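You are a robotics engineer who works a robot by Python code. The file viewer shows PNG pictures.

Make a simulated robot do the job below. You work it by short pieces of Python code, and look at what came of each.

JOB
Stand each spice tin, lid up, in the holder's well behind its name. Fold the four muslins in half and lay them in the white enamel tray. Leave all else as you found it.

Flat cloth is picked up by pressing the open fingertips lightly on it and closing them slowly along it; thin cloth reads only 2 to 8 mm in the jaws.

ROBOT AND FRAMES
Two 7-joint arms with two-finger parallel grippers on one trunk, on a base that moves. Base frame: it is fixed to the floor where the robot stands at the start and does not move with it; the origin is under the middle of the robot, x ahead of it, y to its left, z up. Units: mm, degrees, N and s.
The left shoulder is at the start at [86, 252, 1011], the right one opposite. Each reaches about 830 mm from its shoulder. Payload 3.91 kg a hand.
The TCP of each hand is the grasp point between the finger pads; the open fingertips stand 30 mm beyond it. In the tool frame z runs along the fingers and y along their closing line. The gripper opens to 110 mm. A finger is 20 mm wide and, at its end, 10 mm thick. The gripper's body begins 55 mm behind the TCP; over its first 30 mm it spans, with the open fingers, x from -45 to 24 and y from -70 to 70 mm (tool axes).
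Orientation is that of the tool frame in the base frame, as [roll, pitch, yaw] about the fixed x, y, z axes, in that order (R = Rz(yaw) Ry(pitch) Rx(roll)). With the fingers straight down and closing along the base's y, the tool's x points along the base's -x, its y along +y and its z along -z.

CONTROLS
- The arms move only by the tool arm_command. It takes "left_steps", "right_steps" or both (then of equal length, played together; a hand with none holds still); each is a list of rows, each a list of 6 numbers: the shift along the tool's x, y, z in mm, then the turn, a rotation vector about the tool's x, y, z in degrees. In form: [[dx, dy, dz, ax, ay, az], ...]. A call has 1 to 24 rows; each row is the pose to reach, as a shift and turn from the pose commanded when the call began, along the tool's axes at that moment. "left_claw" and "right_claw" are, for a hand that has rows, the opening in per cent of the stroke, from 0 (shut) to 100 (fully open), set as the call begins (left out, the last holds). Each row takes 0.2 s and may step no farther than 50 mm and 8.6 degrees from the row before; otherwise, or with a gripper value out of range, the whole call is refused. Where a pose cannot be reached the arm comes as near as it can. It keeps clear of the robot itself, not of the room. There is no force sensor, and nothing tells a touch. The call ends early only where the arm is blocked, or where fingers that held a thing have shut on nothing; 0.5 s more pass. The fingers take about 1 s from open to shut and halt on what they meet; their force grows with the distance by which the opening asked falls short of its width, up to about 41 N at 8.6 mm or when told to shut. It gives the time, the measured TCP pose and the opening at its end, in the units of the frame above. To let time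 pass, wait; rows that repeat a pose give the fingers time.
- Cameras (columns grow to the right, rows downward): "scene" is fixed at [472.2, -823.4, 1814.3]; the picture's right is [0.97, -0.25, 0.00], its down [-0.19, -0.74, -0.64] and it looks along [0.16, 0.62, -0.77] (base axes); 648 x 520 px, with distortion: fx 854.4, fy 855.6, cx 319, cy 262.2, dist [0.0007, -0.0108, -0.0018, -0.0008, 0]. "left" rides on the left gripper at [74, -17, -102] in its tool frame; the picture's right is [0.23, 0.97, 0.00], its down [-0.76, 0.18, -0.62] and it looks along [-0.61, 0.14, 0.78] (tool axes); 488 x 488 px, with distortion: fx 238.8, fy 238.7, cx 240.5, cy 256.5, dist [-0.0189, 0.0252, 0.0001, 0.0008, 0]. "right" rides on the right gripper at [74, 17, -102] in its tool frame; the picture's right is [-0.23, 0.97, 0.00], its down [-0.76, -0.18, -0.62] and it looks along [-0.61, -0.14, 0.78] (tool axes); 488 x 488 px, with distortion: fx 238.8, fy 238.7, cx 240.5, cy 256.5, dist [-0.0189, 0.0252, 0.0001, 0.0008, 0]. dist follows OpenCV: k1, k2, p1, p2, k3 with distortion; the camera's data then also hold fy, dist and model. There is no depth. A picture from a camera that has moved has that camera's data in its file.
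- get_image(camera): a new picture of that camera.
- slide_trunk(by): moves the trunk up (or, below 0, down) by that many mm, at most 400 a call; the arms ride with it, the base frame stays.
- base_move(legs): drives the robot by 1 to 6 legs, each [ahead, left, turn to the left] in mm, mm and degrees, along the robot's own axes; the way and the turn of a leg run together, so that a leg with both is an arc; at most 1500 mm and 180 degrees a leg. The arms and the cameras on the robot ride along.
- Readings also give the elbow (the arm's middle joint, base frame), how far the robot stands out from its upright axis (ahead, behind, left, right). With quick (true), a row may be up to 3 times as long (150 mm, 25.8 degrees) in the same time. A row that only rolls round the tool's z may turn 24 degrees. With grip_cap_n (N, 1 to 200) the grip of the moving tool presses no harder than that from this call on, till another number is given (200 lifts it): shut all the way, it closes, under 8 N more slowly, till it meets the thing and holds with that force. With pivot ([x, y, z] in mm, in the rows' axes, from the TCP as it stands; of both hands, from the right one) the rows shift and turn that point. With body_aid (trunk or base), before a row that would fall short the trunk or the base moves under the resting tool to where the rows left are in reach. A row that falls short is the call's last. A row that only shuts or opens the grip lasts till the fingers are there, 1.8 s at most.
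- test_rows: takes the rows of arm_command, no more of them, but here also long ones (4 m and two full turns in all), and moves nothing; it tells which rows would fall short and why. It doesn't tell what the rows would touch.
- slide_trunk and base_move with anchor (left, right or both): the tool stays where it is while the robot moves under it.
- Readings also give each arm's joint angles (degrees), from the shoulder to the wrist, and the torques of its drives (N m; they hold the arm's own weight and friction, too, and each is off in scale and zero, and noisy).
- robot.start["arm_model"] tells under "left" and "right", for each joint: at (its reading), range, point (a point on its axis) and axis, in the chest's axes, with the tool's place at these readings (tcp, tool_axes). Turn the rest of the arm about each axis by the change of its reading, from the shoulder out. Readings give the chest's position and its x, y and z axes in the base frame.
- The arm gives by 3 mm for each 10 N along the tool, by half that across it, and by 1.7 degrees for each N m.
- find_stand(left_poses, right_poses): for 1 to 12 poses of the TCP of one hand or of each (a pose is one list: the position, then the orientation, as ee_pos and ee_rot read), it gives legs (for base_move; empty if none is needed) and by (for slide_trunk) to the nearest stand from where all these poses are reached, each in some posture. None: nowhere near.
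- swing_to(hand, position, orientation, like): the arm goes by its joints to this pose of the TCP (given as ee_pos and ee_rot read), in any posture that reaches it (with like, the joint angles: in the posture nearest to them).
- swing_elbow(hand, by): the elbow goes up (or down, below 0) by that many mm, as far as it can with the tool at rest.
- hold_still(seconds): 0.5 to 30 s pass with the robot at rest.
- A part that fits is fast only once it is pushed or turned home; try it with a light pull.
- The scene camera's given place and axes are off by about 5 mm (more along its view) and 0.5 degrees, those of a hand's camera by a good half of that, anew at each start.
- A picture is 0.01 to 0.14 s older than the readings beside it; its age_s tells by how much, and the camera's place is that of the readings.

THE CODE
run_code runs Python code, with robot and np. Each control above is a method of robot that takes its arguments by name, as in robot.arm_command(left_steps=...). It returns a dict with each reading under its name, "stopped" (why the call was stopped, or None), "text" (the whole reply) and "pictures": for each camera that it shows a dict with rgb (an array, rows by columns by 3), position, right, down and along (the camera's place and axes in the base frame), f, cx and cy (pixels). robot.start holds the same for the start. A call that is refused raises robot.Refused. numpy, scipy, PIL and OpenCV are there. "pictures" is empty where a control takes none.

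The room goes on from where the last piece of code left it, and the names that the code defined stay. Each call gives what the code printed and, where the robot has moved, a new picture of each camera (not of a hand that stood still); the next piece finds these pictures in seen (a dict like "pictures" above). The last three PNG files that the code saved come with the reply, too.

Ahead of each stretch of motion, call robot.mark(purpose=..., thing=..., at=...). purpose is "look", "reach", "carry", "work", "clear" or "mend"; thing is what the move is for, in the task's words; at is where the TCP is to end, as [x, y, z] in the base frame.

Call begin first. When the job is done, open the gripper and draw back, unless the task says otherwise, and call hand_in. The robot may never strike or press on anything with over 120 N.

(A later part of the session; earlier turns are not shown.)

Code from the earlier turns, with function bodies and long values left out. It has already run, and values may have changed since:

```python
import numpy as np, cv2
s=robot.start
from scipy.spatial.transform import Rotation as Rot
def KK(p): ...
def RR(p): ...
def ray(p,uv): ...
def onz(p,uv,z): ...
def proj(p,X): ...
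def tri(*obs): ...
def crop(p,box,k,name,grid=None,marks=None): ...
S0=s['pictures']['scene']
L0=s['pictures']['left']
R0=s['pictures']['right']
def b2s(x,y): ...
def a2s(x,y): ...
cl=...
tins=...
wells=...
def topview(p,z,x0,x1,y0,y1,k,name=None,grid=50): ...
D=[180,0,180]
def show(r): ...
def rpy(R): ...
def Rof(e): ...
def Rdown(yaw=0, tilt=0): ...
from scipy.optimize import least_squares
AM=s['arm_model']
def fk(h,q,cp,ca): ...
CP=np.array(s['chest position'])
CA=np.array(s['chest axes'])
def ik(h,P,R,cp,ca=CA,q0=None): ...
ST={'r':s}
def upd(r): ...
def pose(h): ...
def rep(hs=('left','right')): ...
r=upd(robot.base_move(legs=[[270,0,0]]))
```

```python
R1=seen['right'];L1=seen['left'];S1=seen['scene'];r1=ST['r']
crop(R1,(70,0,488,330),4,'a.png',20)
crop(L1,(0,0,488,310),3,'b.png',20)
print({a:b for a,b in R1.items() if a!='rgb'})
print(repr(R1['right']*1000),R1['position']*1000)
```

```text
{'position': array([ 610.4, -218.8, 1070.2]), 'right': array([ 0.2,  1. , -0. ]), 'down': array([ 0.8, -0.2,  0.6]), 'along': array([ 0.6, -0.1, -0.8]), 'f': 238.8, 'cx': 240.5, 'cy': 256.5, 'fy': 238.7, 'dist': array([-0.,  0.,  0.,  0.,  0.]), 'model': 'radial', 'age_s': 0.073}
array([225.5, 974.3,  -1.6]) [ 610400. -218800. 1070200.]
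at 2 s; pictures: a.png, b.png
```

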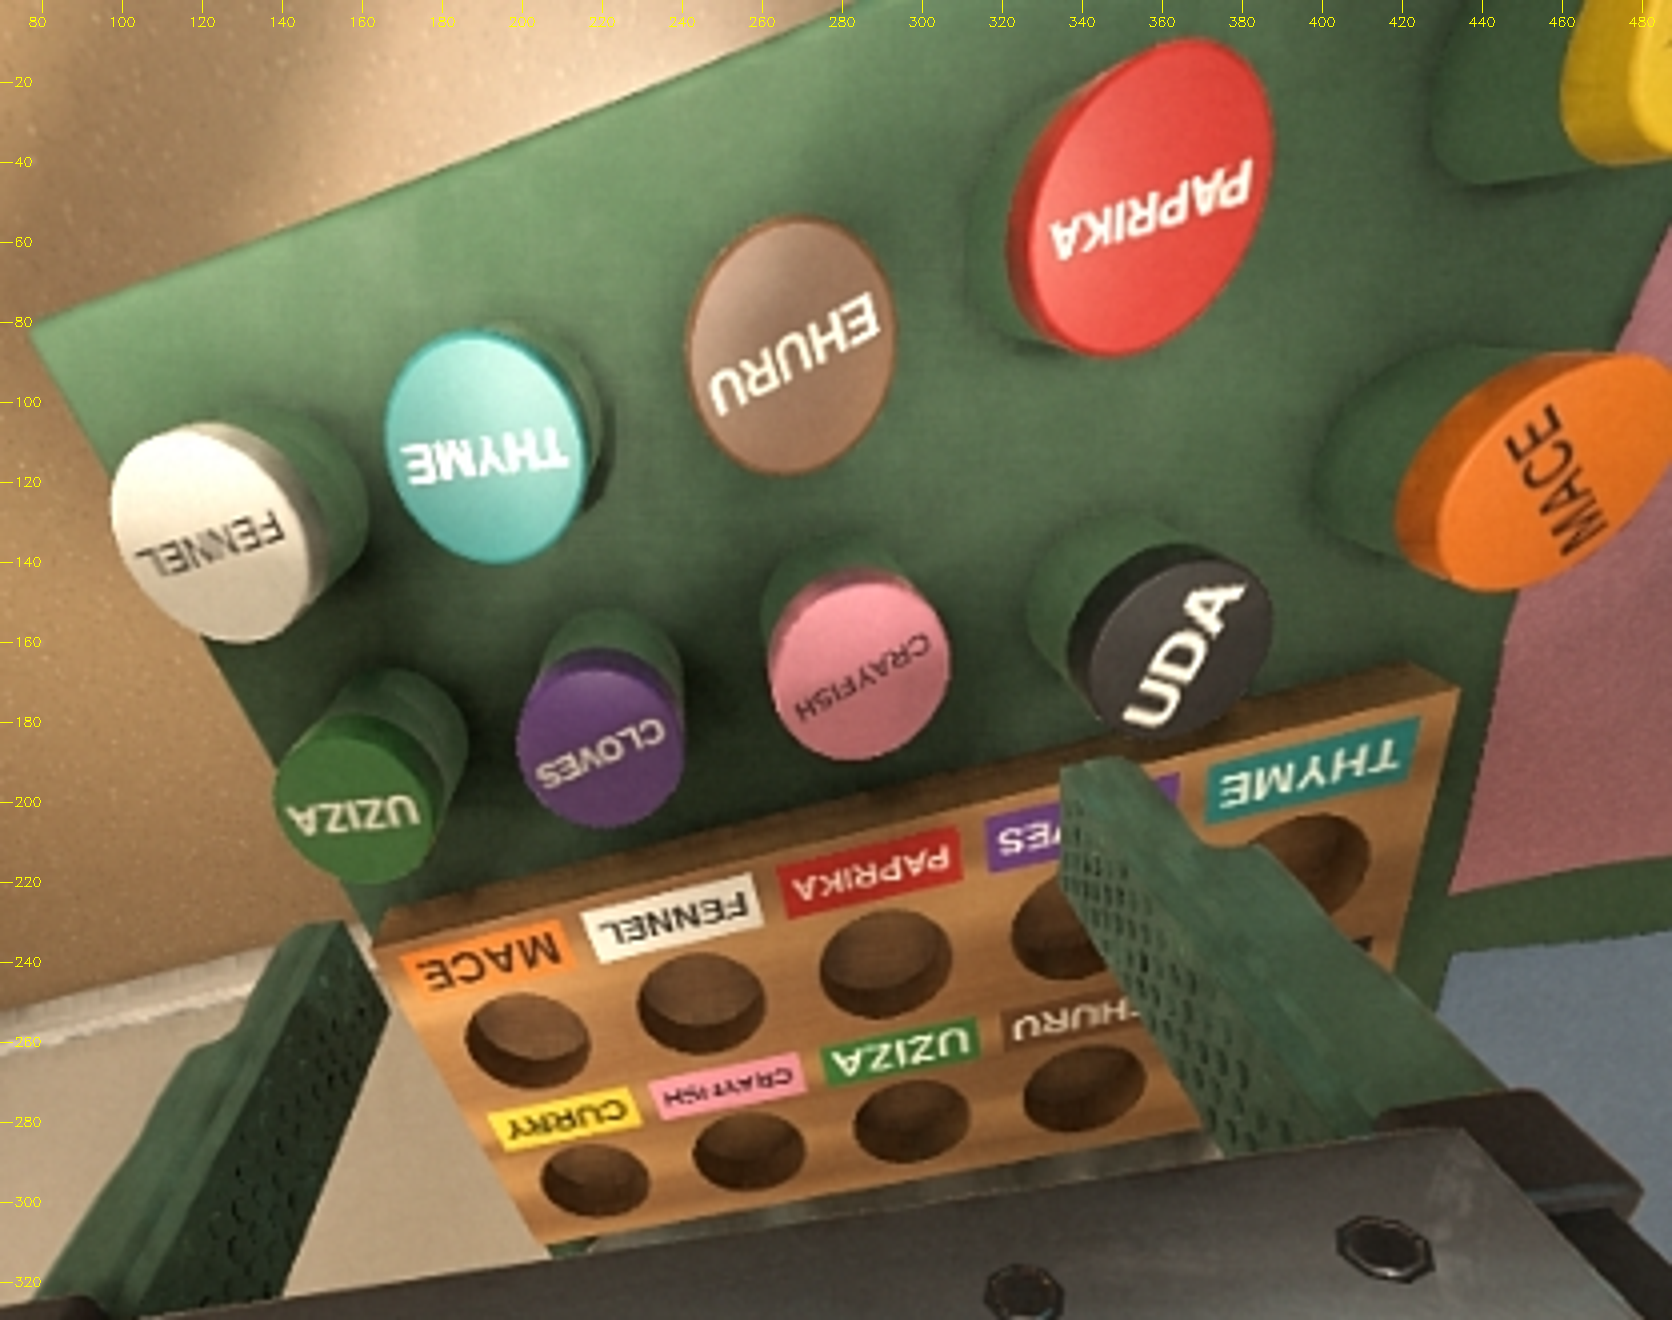

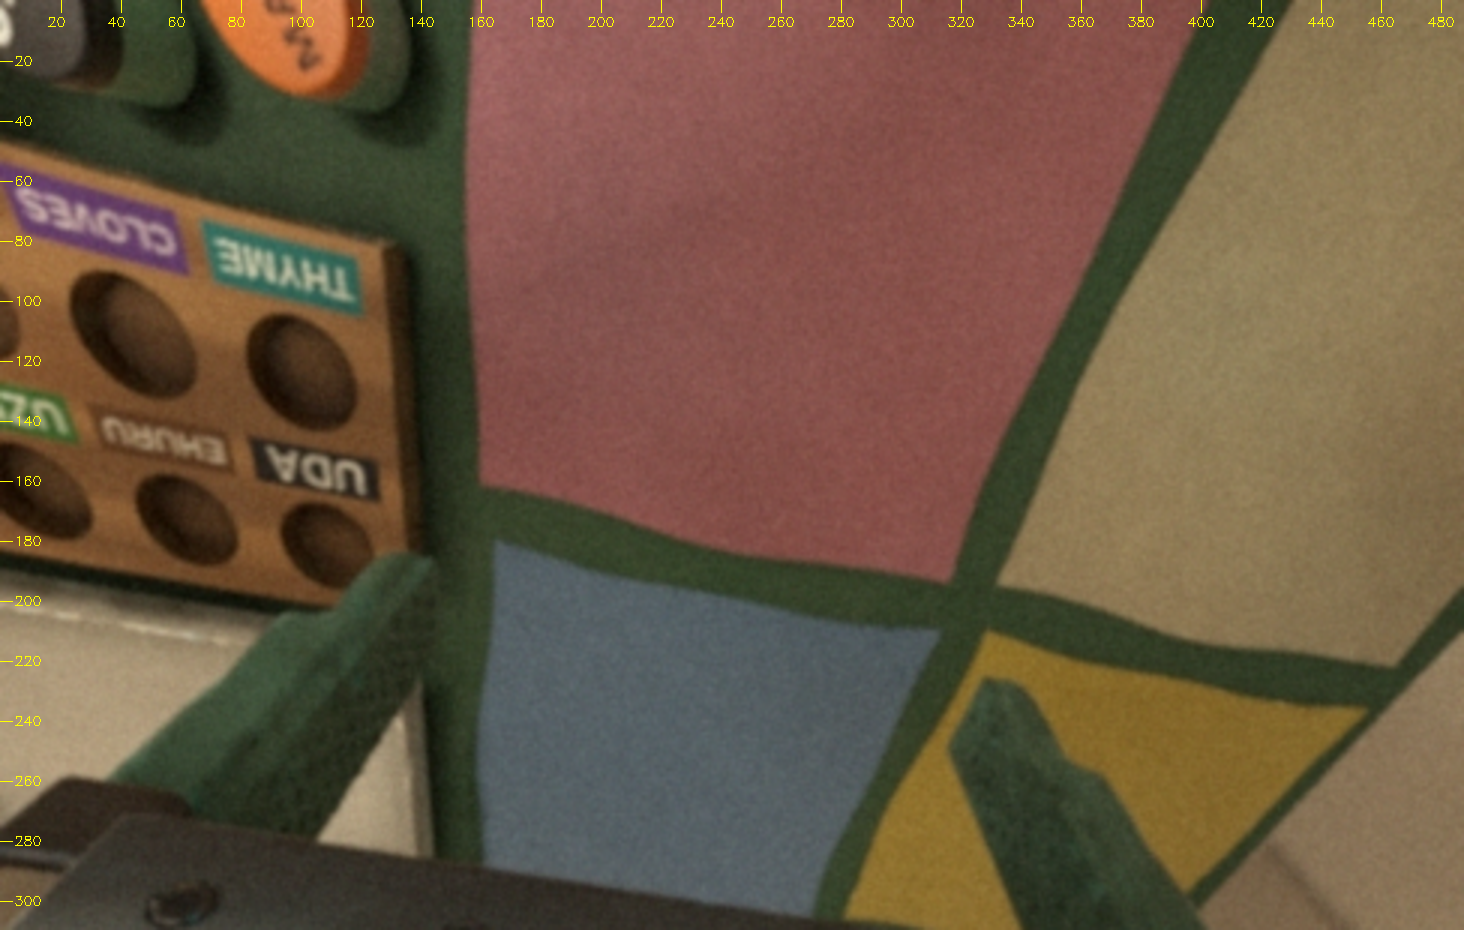

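```python
def toolpts(p,r,h,X):
    P=np.array(r[h+'_ee_pos']);R=Rof(r[h+'_ee_rot']);return proj(p,np.array(X)@R.T+P)
F=[[10,55,30],[-10,55,30],[10,-55,30],[-10,-55,30]]
print(toolpts(R1,r1,'right',F));print(toolpts(L1,r1,'left',F))
def camadj(p,*ds):
    q=dict(p);Rc=RR(p);pos=np.array(p['position'],float)
    for d in ds:
        pos=pos+Rc.T@d[:3];Rc=Rot.from_rotvec(np.radians(d[3:])).as_matrix()@Rc
    q['position']=pos;q['right'],q['down'],q['along']=Rc;return q
IM={'S0':(S0,'scene'),'R0':(R0,'right'),'L0':(L0,'left'),'R1':(R1,'right'),'L1':(L1,'left')}
PT={};OBS=[]   # name -> [x,y,level]
def addp(n,lev,im,uv,sig=0.7):
    if n not in PT: PT[n]=[*onz(IM[im][0],uv,{'T':762,'H':786,'L':820}[lev])[:2],lev]
    OBS.append((n,im,np.array(uv,float),sig))
for k,v in cl.items():
    for i,q in enumerate(v):
        if (k,i)!=('beige',0): addp(f'{k}{i}','T','S0',b2s(*q),.5)
for k,v in tins.items(): addp('t'+k,'L','S0',a2s(*v),.7)
for k,v in wells.items(): addp('w'+k,'H','S0',a2s(*v),.5)
addp('tc','T','S0',a2s(308,1172))
for i,q in enumerate([(499,203),(890,116),(1268,838),(814,962)]): addp(f'h{i}','H','S0',a2s(*q))
ra=lambda x,y:(70+x/4-.5,y/4-.5); lb=lambda x,y:(x/3-.5,y/3-.5)
addp('tc','T','R1',ra(29,326));addp('tc','T','R0',(181,274.5))
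addp('h0','H','R1',ra(1460,689));addp('h3','H','R1',ra(374,947));addp('h0','H','L1',lb(382,240))
addp('pink2','T','R1',ra(1450,895));addp('blue3','T','R1',ra(1452,955));addp('pink3','T','R0',(427,232.3))
for n,q in {'pink2':(479,486),'blue3':(495,540),'pink1':(951,584),'blue0':(942,630),'beige2':(996,585),'yellow3':(986,629),'beige1':(1396,667),'yellow0':(1370,710)}.items(): addp(n,'T','L1',lb(*q))
for n,q in {'pink3':(475,154),'pink0':(936,247),'beige3':(980,248),'pink1':(806,544),'beige2':(838,545),'beige0':(1372,327)}.items(): addp(n,'T','L0',(q[0]/3-.5,120+q[1]/3-.5))
for n,q in {'wmace':(528,1040),'wfennel':(701,1003),'wpaprika':(885,964),'wcurry':(595,1180),'wcrayfish':(749,1151),'wuziza':(912,1121),'wehuru':(1084,1088)}.items(): addp(n,'H','R1',ra(*q),1)
for n,q in {'wthyme':(302,372),'wcloves':(133,335),'wehuru':(187,520)}.items(): addp(n,'H','L1',lb(*q),1)
for n,q in {'tehuru':(791,350),'tthyme':(485,450),'tfennel':(213,540),'tuziza':(355,810),'tcloves':(600,748),'tcrayfish':(859,673),'tuda':(1179,650),'tpaprika':(1149,203)}.items(): addp(n,'L','R1',ra(*q),1.5)
CIRC=[]  # (name, image, edge points)
CAL={'scene':np.zeros(6),'right':np.zeros(6),'left':np.zeros(6)};PE={};G={'T':762.,'H':786.,'L':820.,'rL':21.7,'rH':22.7}
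def cam(im): return camadj(IM[im][0],CAL[IM[im][1]],PE.get(im,np.zeros(6)))
def onzs(p,uv,z):
    n=cv2.undistortPoints(np.array(uv,float).reshape(-1,1,2),KK(p),np.array(p['dist'],float))[:,0]
    d=np.c_[n,np.ones(len(n))]@RR(p);t=(z-p['position'][2])/d[:,2]
    return p['position']+d*t[:,None],t
FOB=[]  # finger observations (image, world point by told pose, uv)
def BA(verbose=True,pes=(1.5,0.2)):
    names=list(PT);ims=[i for i in IM if IM[i][1]!='scene'];gk=list(G)
    x0=np.r_[CAL['scene'],CAL['right'],CAL['left'],[G[k] for k in gk],np.concatenate([PE.get(i,np.zeros(6)) for i in ims]),np.array([PT[n][:2] for n in names]).ravel()]
    def put(x):
        CAL['scene'],CAL['right'],CAL['left']=x[:6],x[6:12],x[12:18];j=18
        for k in gk: G[k]=x[j];j+=1
        for i in ims: PE[i]=x[j:j+6];j+=6
        for n in names: PT[n][0],PT[n][1]=x[j],x[j+1];j+=2
    byim={i:[o for o in OBS if o[1]==i] for i in IM}
    def f(x):
        put(x);res=[CAL['scene']/np.array([5,5,8,.5,.5,.5]),CAL['right']/np.array([3,3,3,.3,.3,.3]),CAL['left']/np.array([3,3,3,.3,.3,.3])]
        res+=[PE[i]/np.repeat(pes,3) for i in ims]
        res.append([(G['rL']-21.7)/5,(G['rH']-22.7)/5])
        C={i:cam(i) for i in IM}
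        for i,ob in byim.items():
            if ob: res.append(((proj(C[i],[[*PT[o[0]][:2],G[PT[o[0]][2]]] for o in ob])-np.array([o[2] for o in ob]))/np.array([o[3] for o in ob])[:,None]).ravel())
        for i,X,uv in FOB: res.append((proj(camadj(IM[i][0],CAL[IM[i][1]]),X)-uv).ravel()/1.0)
        for n,i,E in CIRC:
            lev=PT[n][2];Q,t=onzs(C[i],E,G[lev])
            res.append((np.linalg.norm(Q[:,:2]-PT[n][:2],axis=1)-G['r'+lev])/(t/C[i]['f'])/0.9)
        return np.concatenate(res)
    o=least_squares(f,x0,loss='soft_l1',max_nfev=25);put(o.x)
    if verbose:
        with np.printoptions(precision=2):
            print('rms',np.sqrt(np.mean(o.fun**2)),CAL,{k:round(v,2) for k,v in G.items()})
            cov=np.linalg.inv(o.jac.T@o.jac);print('sd',np.sqrt(np.diag(cov))[:23])
            print({k:v for k,v in PE.items()})
BA()
print({k:np.round(v[:2],1).tolist() for k,v in PT.items()})
```

```text
[[330.4 185.1]
 [330.5 215.4]
 [153.3 223.4]
 [166.3 247.9]]
[[326.  221.9]
 [313.3 246.4]
 [150.7 184.7]
 [150.7 214.6]]
rms 1.1068228331861296 {'scene': array([-0.07,  0.64, -3.04, -0.13,  0.01,  0.1 ]), 'right': array([ 3.01,  1.99,  8.16,  0.28,  0.26, -0.22]), 'left': array([ 1.71,  0.81, 12.4 ,  1.37,  0.09,  0.02])} {'T': np.float64(766.33), 'H': np.float64(791.82), 'L': np.float64(823.34), 'rL': np.float64(21.7), 'rH': np.float64(22.7)}
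sd [4.47 4.46 7.48 0.23 0.25 0.27 3.68 3.42 8.03 0.34 0.3  0.25 3.3  2.95 9.39 0.66 0.28 0.23 8.14 8.11 7.87 5.   5.  ]
{'R0': array([ 0.34, -0.03,  0.83,  0.01, -0.04,  0.02]), 'L0': array([ 0.1 ,  0.27,  0.78, -0.05, -0.35,  0.05]), 'R1': array([ 1.7 ,  1.37,  5.64,  0.08,  0.18, -0.1 ]), 'L1': array([ 1.03,  0.18, 10.07,  0.3 ,  0.29, -0.04])}
{'pink0': [597.5, 256.7], 'pink1': [855.4, 258.5], 'pink2': [857.5, 4.9], 'pink3': [600.0, 3.9], 'blue0': [883.2, 264.3], 'blue1': [1140.7, 265.7], 'blue2': [1142.0, 13.5], 'blue3': [885.1, 12.5], 'beige1': [847.1, 535.4], 'beige2': [849.9, 283.8], 'beige3': [592.5, 282.8], 'yellow0': [876.0, 544.6], 'yellow1': [1132.1, 543.8], 'yellow2': [1135.0, 293.1], 'yellow3': [877.4, 290.2], 'tcurry': [634.6, -34.8], 'tmace': [704.4, -44.6], 'tuda': [721.7, -118.4], 'tpaprika': [635.5, -131.0], 'tcrayfish': [709.3, -193.9], 'tehuru': [641.0, -199.8], 'tcloves': [712.7, -261.5], 'tthyme': [642.7, -266.7], 'tuziza': [713.8, -331.4], 'tfennel': [644.6, -333.1], 'wthyme': [817.8, -64.4], 'wcloves': [819.9, -129.4], 'wpaprika': [821.6, -194.2], 'wfennel': [823.4, -259.4], 'wmace': [825.2, -324.0], 'wuda': [895.4, -61.6], 'wehuru': [896.8, -126.8], 'wuziza': [899.0, -192.0], 'wcrayfish': [900.6, -256.9], 'wcurry': [902.6, -321.9], 'tc': [596.5, -381.0], 'h0': [764.0, -28.7], 'h1': [927.8, -23.5], 'h2': [936.0, -357.8], 'h3': [772.7, -362.9], 'beige0': [577.2, 542.6]}
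at 2 s; pictures: none, as the robot has not moved
```

```python
INT={'scene':np.zeros(3),'right':np.zeros(3),'left':np.zeros(3)}
def withint(p,k):
    q=dict(p);q['f']=p['f']*(1+INT[k][0]/100);q['fy']=p['fy']*(1+INT[k][0]/100);q['cx']=p['cx']+INT[k][1];q['cy']=p['cy']+INT[k][2];return q
def cal(p,k): return withint(camadj(p,CAL[k]),k)
def cam(im): return camadj(cal(*IM[im]),PE.get(im,np.zeros(6)))
def BA(verbose=True,pes=(1.5,0.2),ints=(3,2,2)):
    names=list(PT);ims=[i for i in IM if IM[i][1]!='scene'];gk=list(G)
    x0=np.r_[CAL['scene'],CAL['right'],CAL['left'],INT['scene'],INT['right'],INT['left'],[G[k] for k in gk],np.concatenate([PE.get(i,np.zeros(6)) for i in ims]),np.array([PT[n][:2] for n in names]).ravel()]
    def put(x):
        x=x.copy()
        CAL['scene'],CAL['right'],CAL['left']=x[:6],x[6:12],x[12:18];INT['scene'],INT['right'],INT['left']=x[18:21],x[21:24],x[24:27];j=27
        for k in gk: G[k]=float(x[j]);j+=1
        for i in ims: PE[i]=x[j:j+6];j+=6
        for n in names: PT[n][0],PT[n][1]=x[j],x[j+1];j+=2
    byim={i:[o for o in OBS if o[1]==i] for i in IM}
    rob=lambda r:np.sign(r)*np.sqrt(2*(np.sqrt(1+r*r)-1))
    def f(x):
        put(x);res=[CAL['scene']/np.array([5,5,8,.5,.5,.5]),CAL['right']/np.array([3,3,3,.3,.3,.3]),CAL['left']/np.array([3,3,3,.3,.3,.3])]
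        res+=[INT[k]/np.array(ints) for k in INT]
        res+=[PE[i]/np.repeat(pes,3) for i in ims]
        res.append([(G['rL']-21.7)/5,(G['rH']-22.7)/5])
        C={i:cam(i) for i in IM}
        for i,ob in byim.items():
            if ob: res.append(rob(((proj(C[i],[[*PT[o[0]][:2],G[PT[o[0]][2]]] for o in ob])-np.array([o[2] for o in ob]))/np.array([o[3] for o in ob])[:,None]).ravel()))
        for i,X,uv in FOB: res.append((proj(cal(*IM[i]),X)-uv).ravel()/1.5)
        for n,i,E in CIRC:
            lev=PT[n][2];Q,t=onzs(C[i],E,G[lev])
            res.append(rob((np.linalg.norm(Q[:,:2]-PT[n][:2],axis=1)-G['r'+lev])/(t/C[i]['f'])/0.9))
        return np.concatenate(res)
    o=least_squares(f,x0,max_nfev=15);put(o.x)
    if verbose:
        with np.printoptions(precision=2):
            print('rms',np.sqrt(np.mean(o.fun**2)),CAL,INT,{k:round(v,2) for k,v in G.items()})
            cov=np.linalg.inv(o.jac.T@o.jac);print('sd',np.sqrt(np.diag(cov))[:32])
            print({k:v for k,v in PE.items()})
BA()
for n,i,uv,sg in OBS:
    e=proj(cam(i),[*PT[n][:2],G[PT[n][2]]])[0]-uv
    if np.linalg.norm(e)>1.0: print(n,i,e)
crop(L1,(100,170,380,270),6,'a.png',10)
crop(R1,(110,175,400,270),6,'b.png',10)
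```

```text
rms 0.30608202264142836 {'scene': array([-2.9 ,  0.34,  0.8 , -0.18,  0.57,  0.3 ]), 'right': array([-1.05,  0.12, -0.28, -0.02,  0.18,  0.06]), 'left': array([ 0.44,  1.07,  1.01,  0.07, -0.02,  0.09])} {'scene': array([0.07, 0.8 , 0.07]), 'right': array([-1.04, -0.4 , -0.31]), 'left': array([ 0.61, -0.64, -0.01])} {'T': 780.39, 'H': 806.19, 'L': 837.44, 'rL': 21.7, 'rH': 22.7}
sd [4.   4.18 7.68 0.23 0.24 0.22 2.56 2.46 2.73 0.26 0.23 0.2  2.63 2.56 2.83 0.27 0.23 0.21 0.87 1.94 1.94 1.07 1.41 1.42 1.24 1.58 1.54 3.94 3.72 3.73 5.
 5.  ]
{'R0': array([-0.  ,  0.42, -0.2 ,  0.05, -0.  ,  0.04]), 'L0': array([ 0.39,  0.17, -0.04,  0.06, -0.03, -0.06]), 'R1': array([-0.26, -0.39,  0.13, -0.06,  0.08, -0.01]), 'L1': array([-0.28,  0.1 ,  0.29, -0.03,  0.02,  0.1 ])}
h0 L1 [-0.7  0.9]
at 2 s; pictures: a.png, b.png
```

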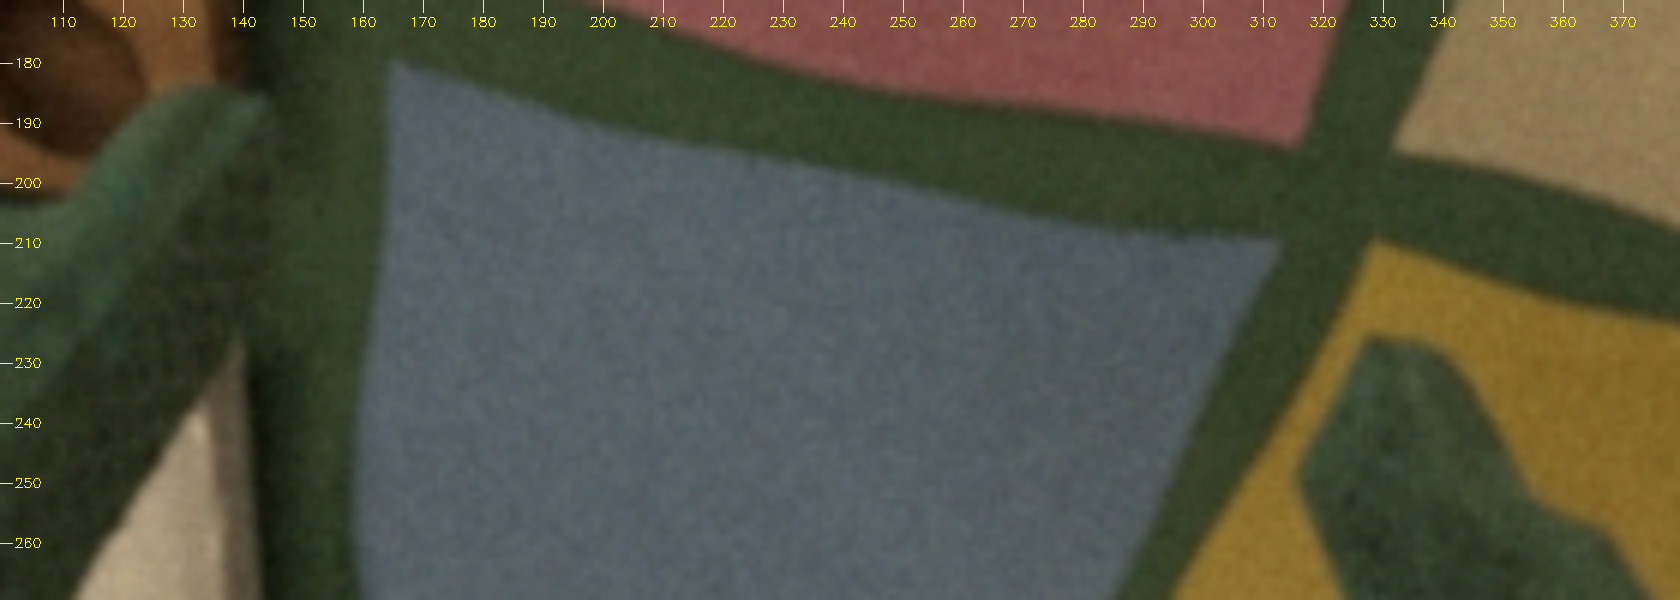

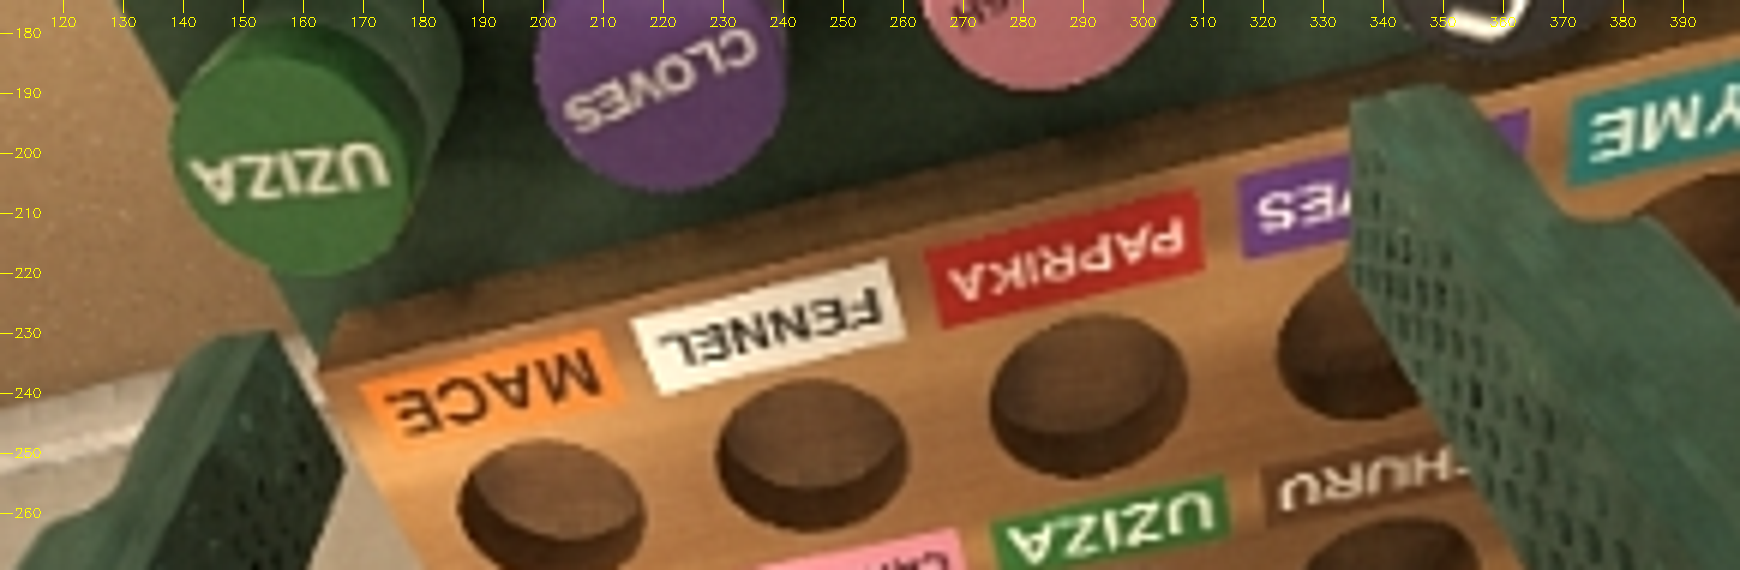

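```python
from scipy.ndimage import map_coordinates,gaussian_filter
def edges(p,c,z,rad,span=3.0,n=24,angs=None,thr=3,sm=0.6):
    img=gaussian_filter(p['rgb'].astype(float),(sm,sm,0));out=[]
    for a in (np.linspace(0,2*np.pi,n,endpoint=False) if angs is None else np.radians(angs)):
        u=np.array([np.cos(a),np.sin(a),0]);t=np.array([-u[1],u[0],0]);X=np.array([c[0],c[1],z])+rad*u
        q=proj(p,[X,X+t*.5,X+u*.5]);tt=q[1]-q[0];tt/=np.linalg.norm(tt);nn=np.array([tt[1],-tt[0]])
        ss=np.arange(-span,span+.01,.1)
        if not(span+2<q[0,0]<img.shape[1]-span-3 and span+2<q[0,1]<img.shape[0]-span-3): continue
        pr=0
        for o in(-1,0,1):
            pts=q[0]+o*tt+ss[:,None]*nn
            pr=pr+np.stack([map_coordinates(img[...,k],[pts[:,1],pts[:,0]],order=1) for k in range(3)],1)/3
        g=np.linalg.norm(pr[8:]-pr[:-8],axis=1);j=np.argmax(g)
        if g[j]<thr or j==0 or j==len(g)-1: continue
        w=np.clip(g-0.75*g[j],0,None);w[np.abs(np.arange(len(g))-j)>10]=0
        out.append(q[0]+nn*(w@ss[4:-4]/w.sum()))
    return np.array(out)
def addc(n,im,**k):
    lev=PT[n][2];E=edges(cam(im),PT[n][:2],G[lev],G['r'+lev],**k)
    CIRC[:]=[c for c in CIRC if (c[0],c[1])!=(n,im)]
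    if len(E)>3: CIRC.append((n,im,E))
    return E
def faraway(n,im,half=95,m=14):
    d=np.array(PT[n][:2])-cam(im)['position'][:2];a=np.degrees(np.arctan2(d[1],d[0]));return np.linspace(a-half,a+half,m)
G['rL']=21.3;G['rH']=22.4
for it in range(2):
    for w in wells: addc('w'+w,'S0',span=2)
    for w in('mace','fennel','paprika','curry','crayfish','uziza','ehuru'): addc('w'+w,'R1',span=2.5)
    for w in('thyme','cloves','ehuru'): addc('w'+w,'L1',span=3)
    for t in tins:
        addc('t'+t,'S0',angs=faraway('t'+t,'S0',85),span=2)
        if t not in('curry',): addc('t'+t,'R1',angs=faraway('t'+t,'R1',85 if t not in('ehuru',) else 170),span=3)
    OBS[:]=[o for o in OBS if not(o[0][0] in 'wt' and o[0]!='tc' and o[1]!='S0')]
    BA(it==1,ints=(.3,.3,.3))
crop(R1,(70,0,488,330),4,'a.png',marks=np.vstack([c[2] for c in CIRC if c[1]=='R1']))
crop(S0,(260,240,580,490),5,'b.png',marks=np.vstack([c[2] for c in CIRC if c[1]=='S0']))
print({k:np.round(v[:2],1).tolist() for k,v in PT.items()})
print(toolpts(cal(R1,'right'),r1,'right',F));print(toolpts(cal(L1,'left'),r1,'left',F))
```

```text
rms 0.32636354174775895 {'scene': array([ 1.63,  0.22,  1.  , -0.16,  0.81,  0.13]), 'right': array([-2.24, -1.1 , -1.47,  0.13,  0.  , -0.04]), 'left': array([1.47, 1.41, 1.51, 0.  , 0.09, 0.03])} {'scene': array([-0.01,  0.03, -0.  ]), 'right': array([-0.07, -0.07, -0.04]), 'left': array([ 0.09, -0.04, -0.  ])} {'T': 780.24, 'H': 806.06, 'L': 837.06, 'rL': 20.64, 'rH': 22.18}
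sd [3.49 3.51 5.87 0.15 0.16 0.18 2.3  2.26 2.26 0.2  0.19 0.19 2.46 2.42 2.37 0.23 0.2  0.2  0.28 0.3  0.3  0.26 0.29 0.29 0.28 0.3  0.3  3.03 2.91 2.84 0.18
 0.14]
{'R0': array([ 0.21,  0.62, -0.49,  0.08, -0.05,  0.07]), 'L0': array([ 0.62,  0.36,  0.33,  0.05, -0.06, -0.04]), 'R1': array([-0.77, -0.89,  0.12, -0.03,  0.05, -0.09]), 'L1': array([-0.25, -0.01,  0.05, -0.05,  0.1 ,  0.05])}
{'pink0': [578.3, 248.5], 'pink1': [830.9, 249.8], 'pink2': [835.2, -0.6], 'pink3': [582.8, -1.8], 'blue0': [858.4, 255.8], 'blue1': [1110.3, 257.5], 'blue2': [1113.4, 9.2], 'blue3': [862.3, 7.2], 'beige1': [821.0, 524.0], 'beige2': [825.5, 274.5], 'beige3': [573.1, 273.7], 'yellow0': [849.3, 532.7], 'yellow1': [1099.9, 532.2], 'yellow2': [1104.5, 284.6], 'yellow3': [852.3, 281.2], 'tcurry': [616.9, -40.7], 'tmace': [685.7, -50.1], 'tuda': [704.2, -122.8], 'tpaprika': [619.6, -136.1], 'tcrayfish': [692.4, -197.1], 'tehuru': [625.3, -203.5], 'tcloves': [696.3, -264.2], 'tthyme': [627.6, -269.4], 'tuziza': [697.7, -332.7], 'tfennel': [629.9, -335.0], 'wthyme': [797.2, -69.2], 'wcloves': [799.4, -133.2], 'wpaprika': [801.6, -197.1], 'wfennel': [803.9, -261.0], 'wmace': [806.2, -324.8], 'wuda': [872.8, -66.8], 'wehuru': [875.1, -130.6], 'wuziza': [877.4, -194.5], 'wcrayfish': [879.6, -258.4], 'wcurry': [881.7, -322.2], 'tc': [582.2, -380.3], 'h0': [743.6, -34.3], 'h1': [904.0, -29.1], 'h2': [914.8, -357.5], 'h3': [755.0, -362.4], 'beige0': [569.0, 524.7]}
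[[333.2 187.2]
 [333.  216.9]
 [157.5 224.9]
 [170.1 249.1]]
[[325.1 219.4]
 [312.3 244.3]
 [147.5 181.3]
 [147.8 211.8]]
at 2 s; pictures: a.png, b.png
```

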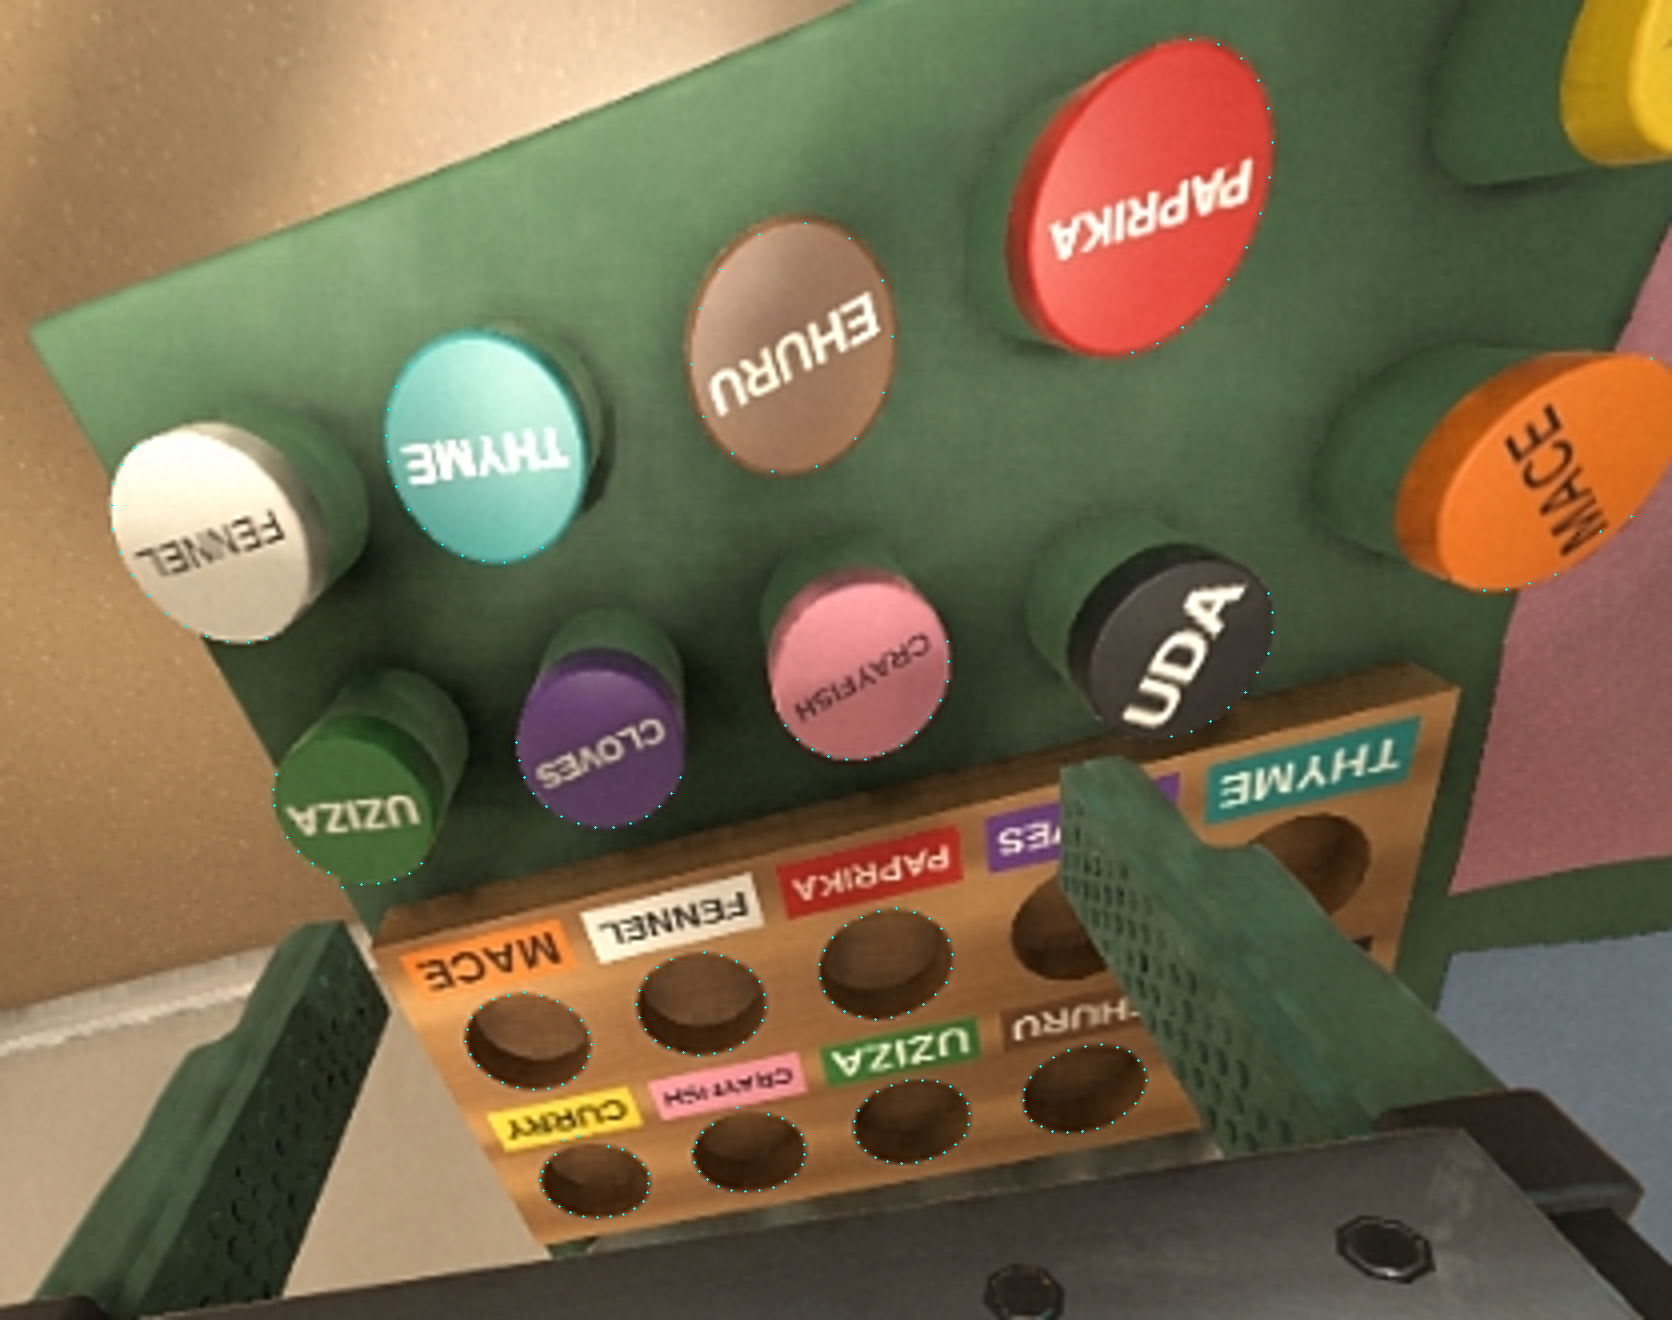

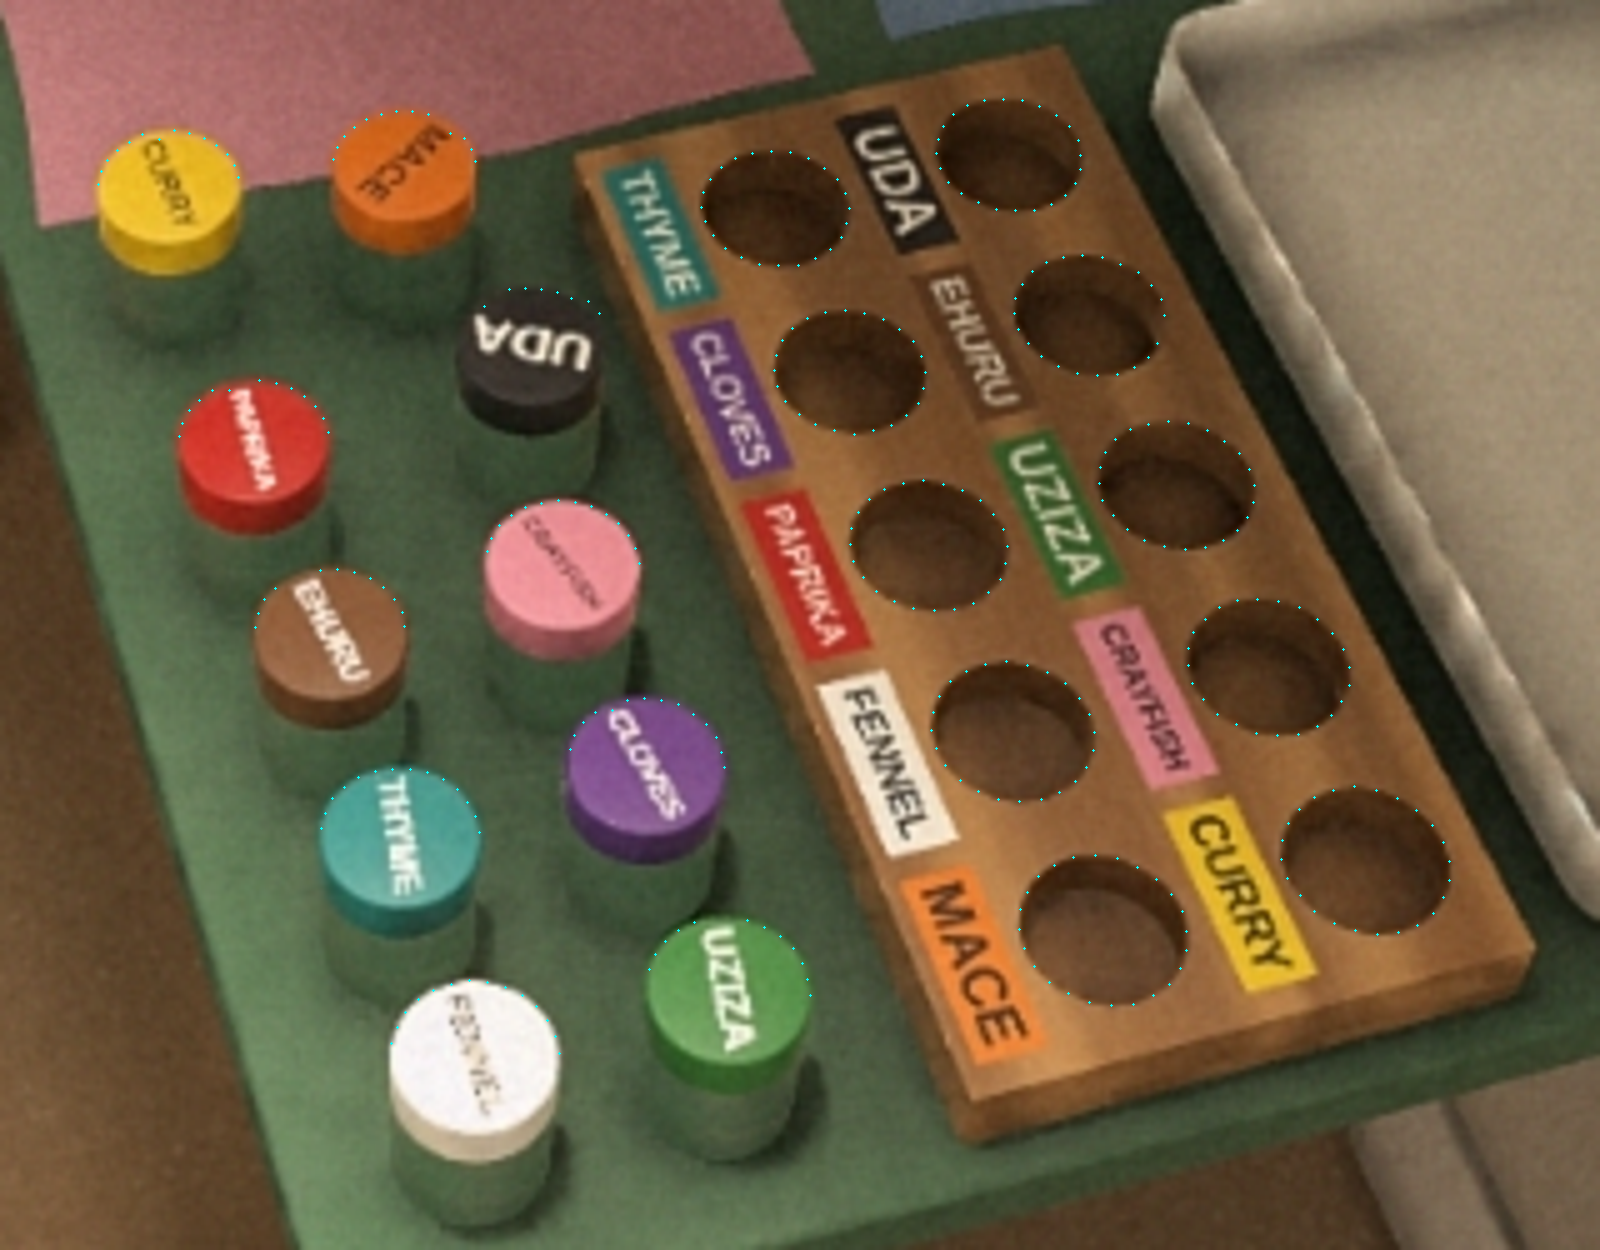

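```python
from scipy.spatial.transform import Slerp
# well floor depth
for w in('mace','fennel','paprika'):
    out=[]
    for z in np.arange(778,798,1.):
        a=np.radians(faraway('w'+w,'R1',45,12));c=cam('R1')
        X=np.c_[PT['w'+w][0]+G['rH']*np.cos(a),PT['w'+w][1]+G['rH']*np.sin(a),np.full(12,z)];q=proj(c,X)
        out.append(map_coordinates(c['rgb'][...,0].astype(float),[q[:,1],q[:,0]],order=1).mean())
    print(w,np.round(out))
print('chest corner',[onz(cam('S0'),(208,250),z) for z in(900,950,1000,1050)])
def dense(wps,rad=25):
    # polyline with rounded corners -> dense points and a waypoint parameter
    P=[np.array(w,float) for w in wps];n=len(P);pts=[P[0]];par=[0.]
    def line(a,b,u,v):
        m=max(2,int(np.linalg.norm(b-a)/1)+1)
        for t in np.linspace(0,1,m)[1:]: pts.append(a+(b-a)*t);par.append(u+(v-u)*t)
    cur,cu=P[0],0.
    for i in range(1,n-1):
        r_=rad[i-1] if np.ndim(rad) else rad
        l0=np.linalg.norm(P[i]-P[i-1])+1e-9;l1=np.linalg.norm(P[i+1]-P[i])+1e-9
        f0=min(r_/l0,.5 if i>1 else .95);f1=min(r_/l1,.5 if i<n-2 else .95)
        a=P[i]+(P[i-1]-P[i])*f0;b=P[i]+(P[i+1]-P[i])*f1
        line(cur,a,cu,i-f0)
        for t in np.linspace(0,1,40)[1:]:
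            pts.append((1-t)**2*a+2*t*(1-t)*P[i]+t*t*b);par.append((1-t)**2*(i-f0)+2*t*(1-t)*i+t*t*(i+f1))
        cur,cu=b,i+f1
    line(cur,P[-1],cu,n-1)
    return np.array(pts),np.array(par)
def profile(n,e0=.25,e1=.3):
    t=(np.arange(400)+.5)/400;v=np.minimum(1,np.minimum((t+.02)/e0,(1.02-t)/e1));c=np.r_[0,np.cumsum(v)];c/=c[-1]
    return np.interp(np.arange(1,n+1)/n,np.linspace(0,1,401),c)
CMD={}
def base_pose(h): return CMD[h] if h in CMD else pose(h)
def plan(h,wps,Rs=None,v=40,w=7.5,rad=25,n=None,e0=.25,e1=.3):
    p0,R0_=base_pose(h);pts,par=dense([p0]+list(wps),rad)
    if Rs is None: Rs=[R0_]*len(wps)
    if np.ndim(Rs)==2:
        cl_=np.cumsum(np.linalg.norm(np.diff(np.array([p0]+list(wps),float),axis=0),axis=1))+1e-9
        Rs=list(Slerp([0,1],Rot.from_matrix([R0_,Rs]))(np.clip(cl_/cl_[-1],0,1)).as_matrix())
    sl=Slerp(np.arange(len(wps)+1),Rot.from_matrix([R0_]+list(Rs)));par=np.clip(par,0,len(wps));ro=sl(par)
    ds=np.maximum(np.linalg.norm(np.diff(pts,axis=0),axis=1)/v,np.degrees((ro[:-1].inv()*ro[1:]).magnitude())/w)+1e-9
    S=np.r_[0,np.cumsum(ds)]
    if n is None: n=max(2,int(np.ceil(S[-1]/(1-(e0+e1)/2))))
    u=profile(n,e0,e1)*S[-1]
    return [(np.array([np.interp(x,S,pts[:,k]) for k in range(3)]),sl(np.clip(np.interp(x,S,par),0,len(wps))).as_matrix()) for x in u]
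def rows(h,poses):
    p0,R0_=base_pose(h)
    return [[*map(float,R0_.T@(p-p0)),*map(float,Rot.from_matrix(R0_.T@R).as_rotvec(degrees=True))] for p,R in poses]
def run(left=None,right=None,lc=None,rc=None,test=False,**kw):
    a={};n=max(len(x) for x in(left,right) if x)
    for h,x,c in(('left',left,lc),('right',right,rc)):
        if x:
            a[h+'_steps']=rows(h,x+[x[-1]]*(n-len(x)))
            if c is not None and not test: a[h+'_claw']=float(c/1.1)
    if test: return robot.test_rows(**a)['text']
    r=upd(robot.arm_command(**a,**kw))
    for h,x in(('left',left),('right',right)):
        if x:
            e=np.array(r[h+'_ee_pos'])-x[-1][0];er=np.degrees(Rot.from_matrix(Rof(r[h+'_ee_rot'])@x[-1][1].T).as_rotvec())
            if r.get('stopped'): CMD.pop(h,None);print(r['text'])
            else: CMD[h]=x[-1]
            print(h,'n',n,'at',r[h+'_ee_pos'],'err',e,er,'w',r[h+'_width'],'t',r['time_s'])
    return r
def Rc(h,lean=10,tilt=0):
    sg=1 if h=='left' else -1
    return Rot.from_euler('y',-tilt,degrees=True).as_matrix()@Rot.from_euler('x',-sg*lean,degrees=True).as_matrix()@Rdown(sg*90)
print(Rc('left'),Rc('right'))
RT=Rdown(-40)
pl=plan('left',[[630,270,980]],Rc('left'),w=8.3,e0=.15,e1=.15)
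pr=plan('right',[[*PT['tcrayfish'][:2],888]],RT,n=len(pl))
print(len(pl),run(pl,pr,test=True))
```

```text
mace [119. 119. 119. 119. 119. 118. 118. 119. 117. 112. 101.  85.  71.  62.  61.  61.  62.  62.  63.  64.]
fennel [100. 100. 100. 100. 100. 100. 100. 100.  99.  97.  88.  77.  66.  61.  58.  59.  59.  60.  61.  61.]
paprika [86. 85. 84. 83. 82. 81. 81. 80. 79. 76. 71. 64. 60. 57. 56. 56. 57. 58. 59. 59.]
chest corner [array([501.1, -14.2, 900. ]), array([499.6, -58.5, 950. ]), array([ 498.1, -102.8, 1000. ]), array([ 496.6, -147.1, 1050. ])]
[[-0.  -1.  -0. ]
 [-1.   0.  -0.2]
 [ 0.2  0.  -1. ]] [[-0.   1.   0. ]
 [ 1.   0.   0.2]
 [ 0.2  0.  -1. ]]
13 every row is in reach
at 2 s; pictures: scene
```

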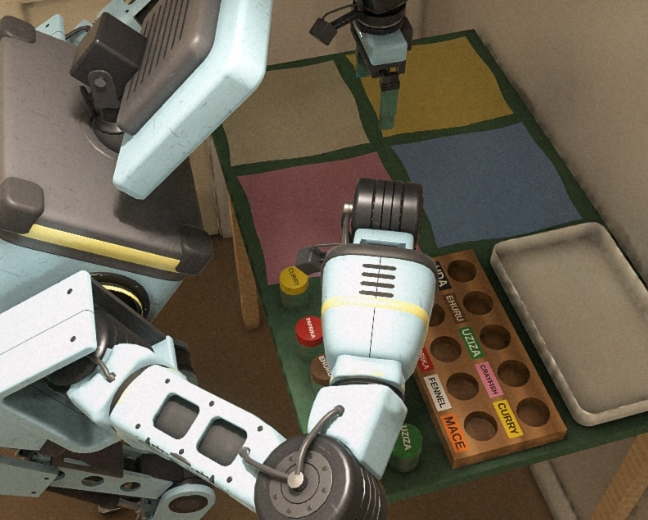

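```python
robot.mark(purpose='reach',thing='crayfish tin',at=[*PT['tcrayfish'][:2],845])
r=run(pl,pr,lc=55,rc=60);rep()
```

```text
left n 13 at [629.7, 269.9, 980.1] err [-0.3 -0.1  0.1] [-0.1 -0.3  0.1] w 54.6 t 5.3
right n 13 at [693.1, -197.6, 888.1] err [ 0.7 -0.5  0.1] [-0.   0.1 -0.1] w 59.8 t 5.3
left [629.7, 269.9, 980.1] [-179.7, -10.1, -90.0] w 54.6 q [152.3, 70.5, -87.2, 131.1, -59.7, 95.6, -25.0]
right [693.1, -197.6, 888.1] [-179.9, -0.1, 139.9] w 59.8 q [145.4, 49.4, -100.4, 125.0, -76.2, 86.8, -65.8]
t 5.3 base [269.9, 4.4, 0.1] chest [338.1, 0.4, 1022.3]
at 5 s; pictures: scene, right, left
```

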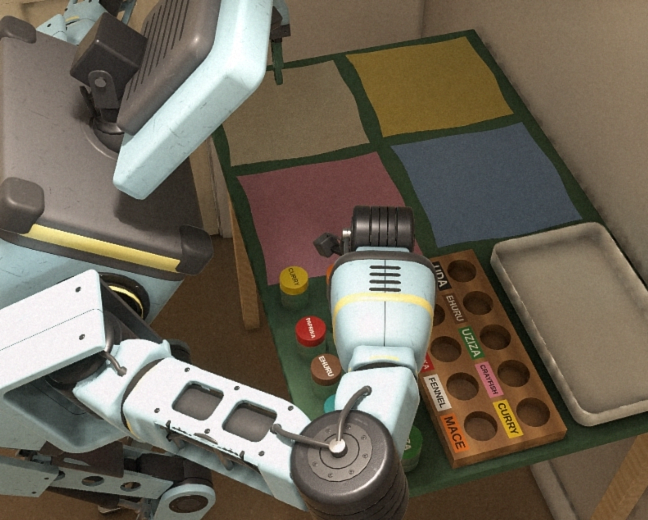

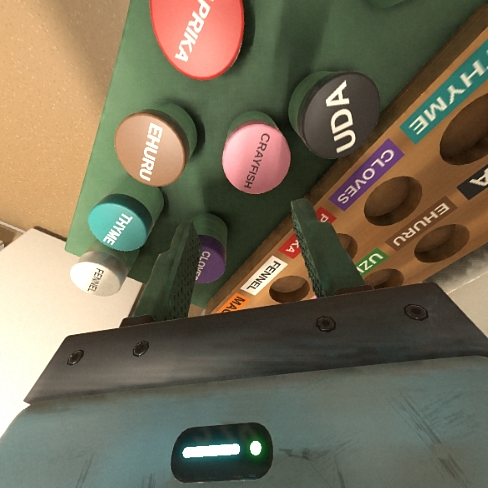

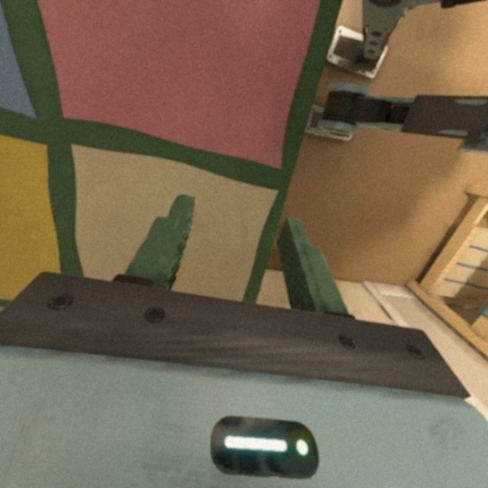

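```python
IM['R2']=(seen['right'],'right');IM['L2']=(seen['left'],'left');r2=ST['r']
for it in range(2):
    for t in('crayfish','ehuru','uda','thyme','fennel'): addc('t'+t,'R2',angs=faraway('t'+t,'R2',85),span=5 if it==0 else 2.5)
    for w in('cloves','ehuru'): addc('w'+w,'R2',span=4 if it==0 else 2.5)
    addc('tpaprika','R2',angs=faraway('tpaprika','R2',85),span=6 if it==0 else 3)
    BA(it==1,ints=(.3,.3,.3))
crop(IM['R2'][0],(60,0,488,330),4,'a.png',20,marks=np.vstack([c[2] for c in CIRC if c[1]=='R2']))
crop(IM['L2'][0],(0,0,488,310),3,'b.png',20)
print({k:np.round(v[:2],1).tolist() for k,v in PT.items() if k[0] in 'tw'})
c=cam('L2');print('feet',onz(c,(330,60),0),onz(c,(310,125),0),onz(c,(385,45),0))
Fw=lambda w:[[10,w/2,30],[-10,w/2,30],[10,-w/2,30],[-10,-w/2,30]]
print(toolpts(cal(*IM['R2']),r2,'right',Fw(60)))
```

```text
rms 0.3286373356009603 {'scene': array([ 1.61, -0.24,  1.45, -0.15,  0.82,  0.16]), 'right': array([-1.96, -1.34, -1.37,  0.17,  0.05, -0.04]), 'left': array([ 1.36,  1.37,  1.26, -0.02,  0.1 ,  0.06])} {'scene': array([ 0.01,  0.03, -0.  ]), 'right': array([-0.1 , -0.11, -0.05]), 'left': array([ 0.09, -0.04, -0.01])} {'T': 780.66, 'H': 806.57, 'L': 837.19, 'rL': 20.73, 'rH': 22.2}
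sd [3.27 3.39 5.47 0.14 0.15 0.17 1.83 2.03 2.07 0.17 0.16 0.17 2.3  2.29 2.27 0.23 0.2  0.2  0.28 0.3  0.3  0.25 0.28 0.29 0.28 0.3  0.3  2.87 2.74 2.66 0.16
 0.13]
{'R0': array([ 0.25,  0.67, -0.54,  0.09, -0.05,  0.07]), 'L0': array([ 0.56,  0.38,  0.33,  0.06, -0.06, -0.04]), 'R1': array([-0.85, -0.79, -0.17, -0.03,  0.02, -0.05]), 'L1': array([-0.22, -0.04, -0.02, -0.06,  0.1 ,  0.06]), 'R2': array([ 0.12, -0.22,  0.37,  0.02,  0.05, -0.04]), 'L2': array([ 0.,  0., -0.,  0.,  0., -0.])}
{'tcurry': [616.7, -40.8], 'tmace': [685.5, -50.2], 'tuda': [704.1, -122.7], 'tpaprika': [619.4, -136.3], 'tcrayfish': [692.2, -197.0], 'tehuru': [625.3, -203.3], 'tcloves': [696.2, -264.1], 'tthyme': [627.5, -269.2], 'tuziza': [697.6, -332.5], 'tfennel': [629.7, -334.9], 'wthyme': [796.8, -69.3], 'wcloves': [799.1, -133.3], 'wpaprika': [801.3, -197.0], 'wfennel': [803.6, -260.9], 'wmace': [806.0, -324.6], 'wuda': [872.3, -66.9], 'wehuru': [874.6, -130.5], 'wuziza': [877.0, -194.5], 'wcrayfish': [879.3, -258.2], 'wcurry': [881.5, -322.0], 'tc': [582.2, -380.1]}
feet [338.5 -66.7   0. ] [334.7 142.5  -0. ] [ 164.4 -145.3    0. ]
[[290.  196.9]
 [293.2 225.2]
 [194.1 217.4]
 [204.3 242.7]]
at 5 s; pictures: a.png, b.png
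```

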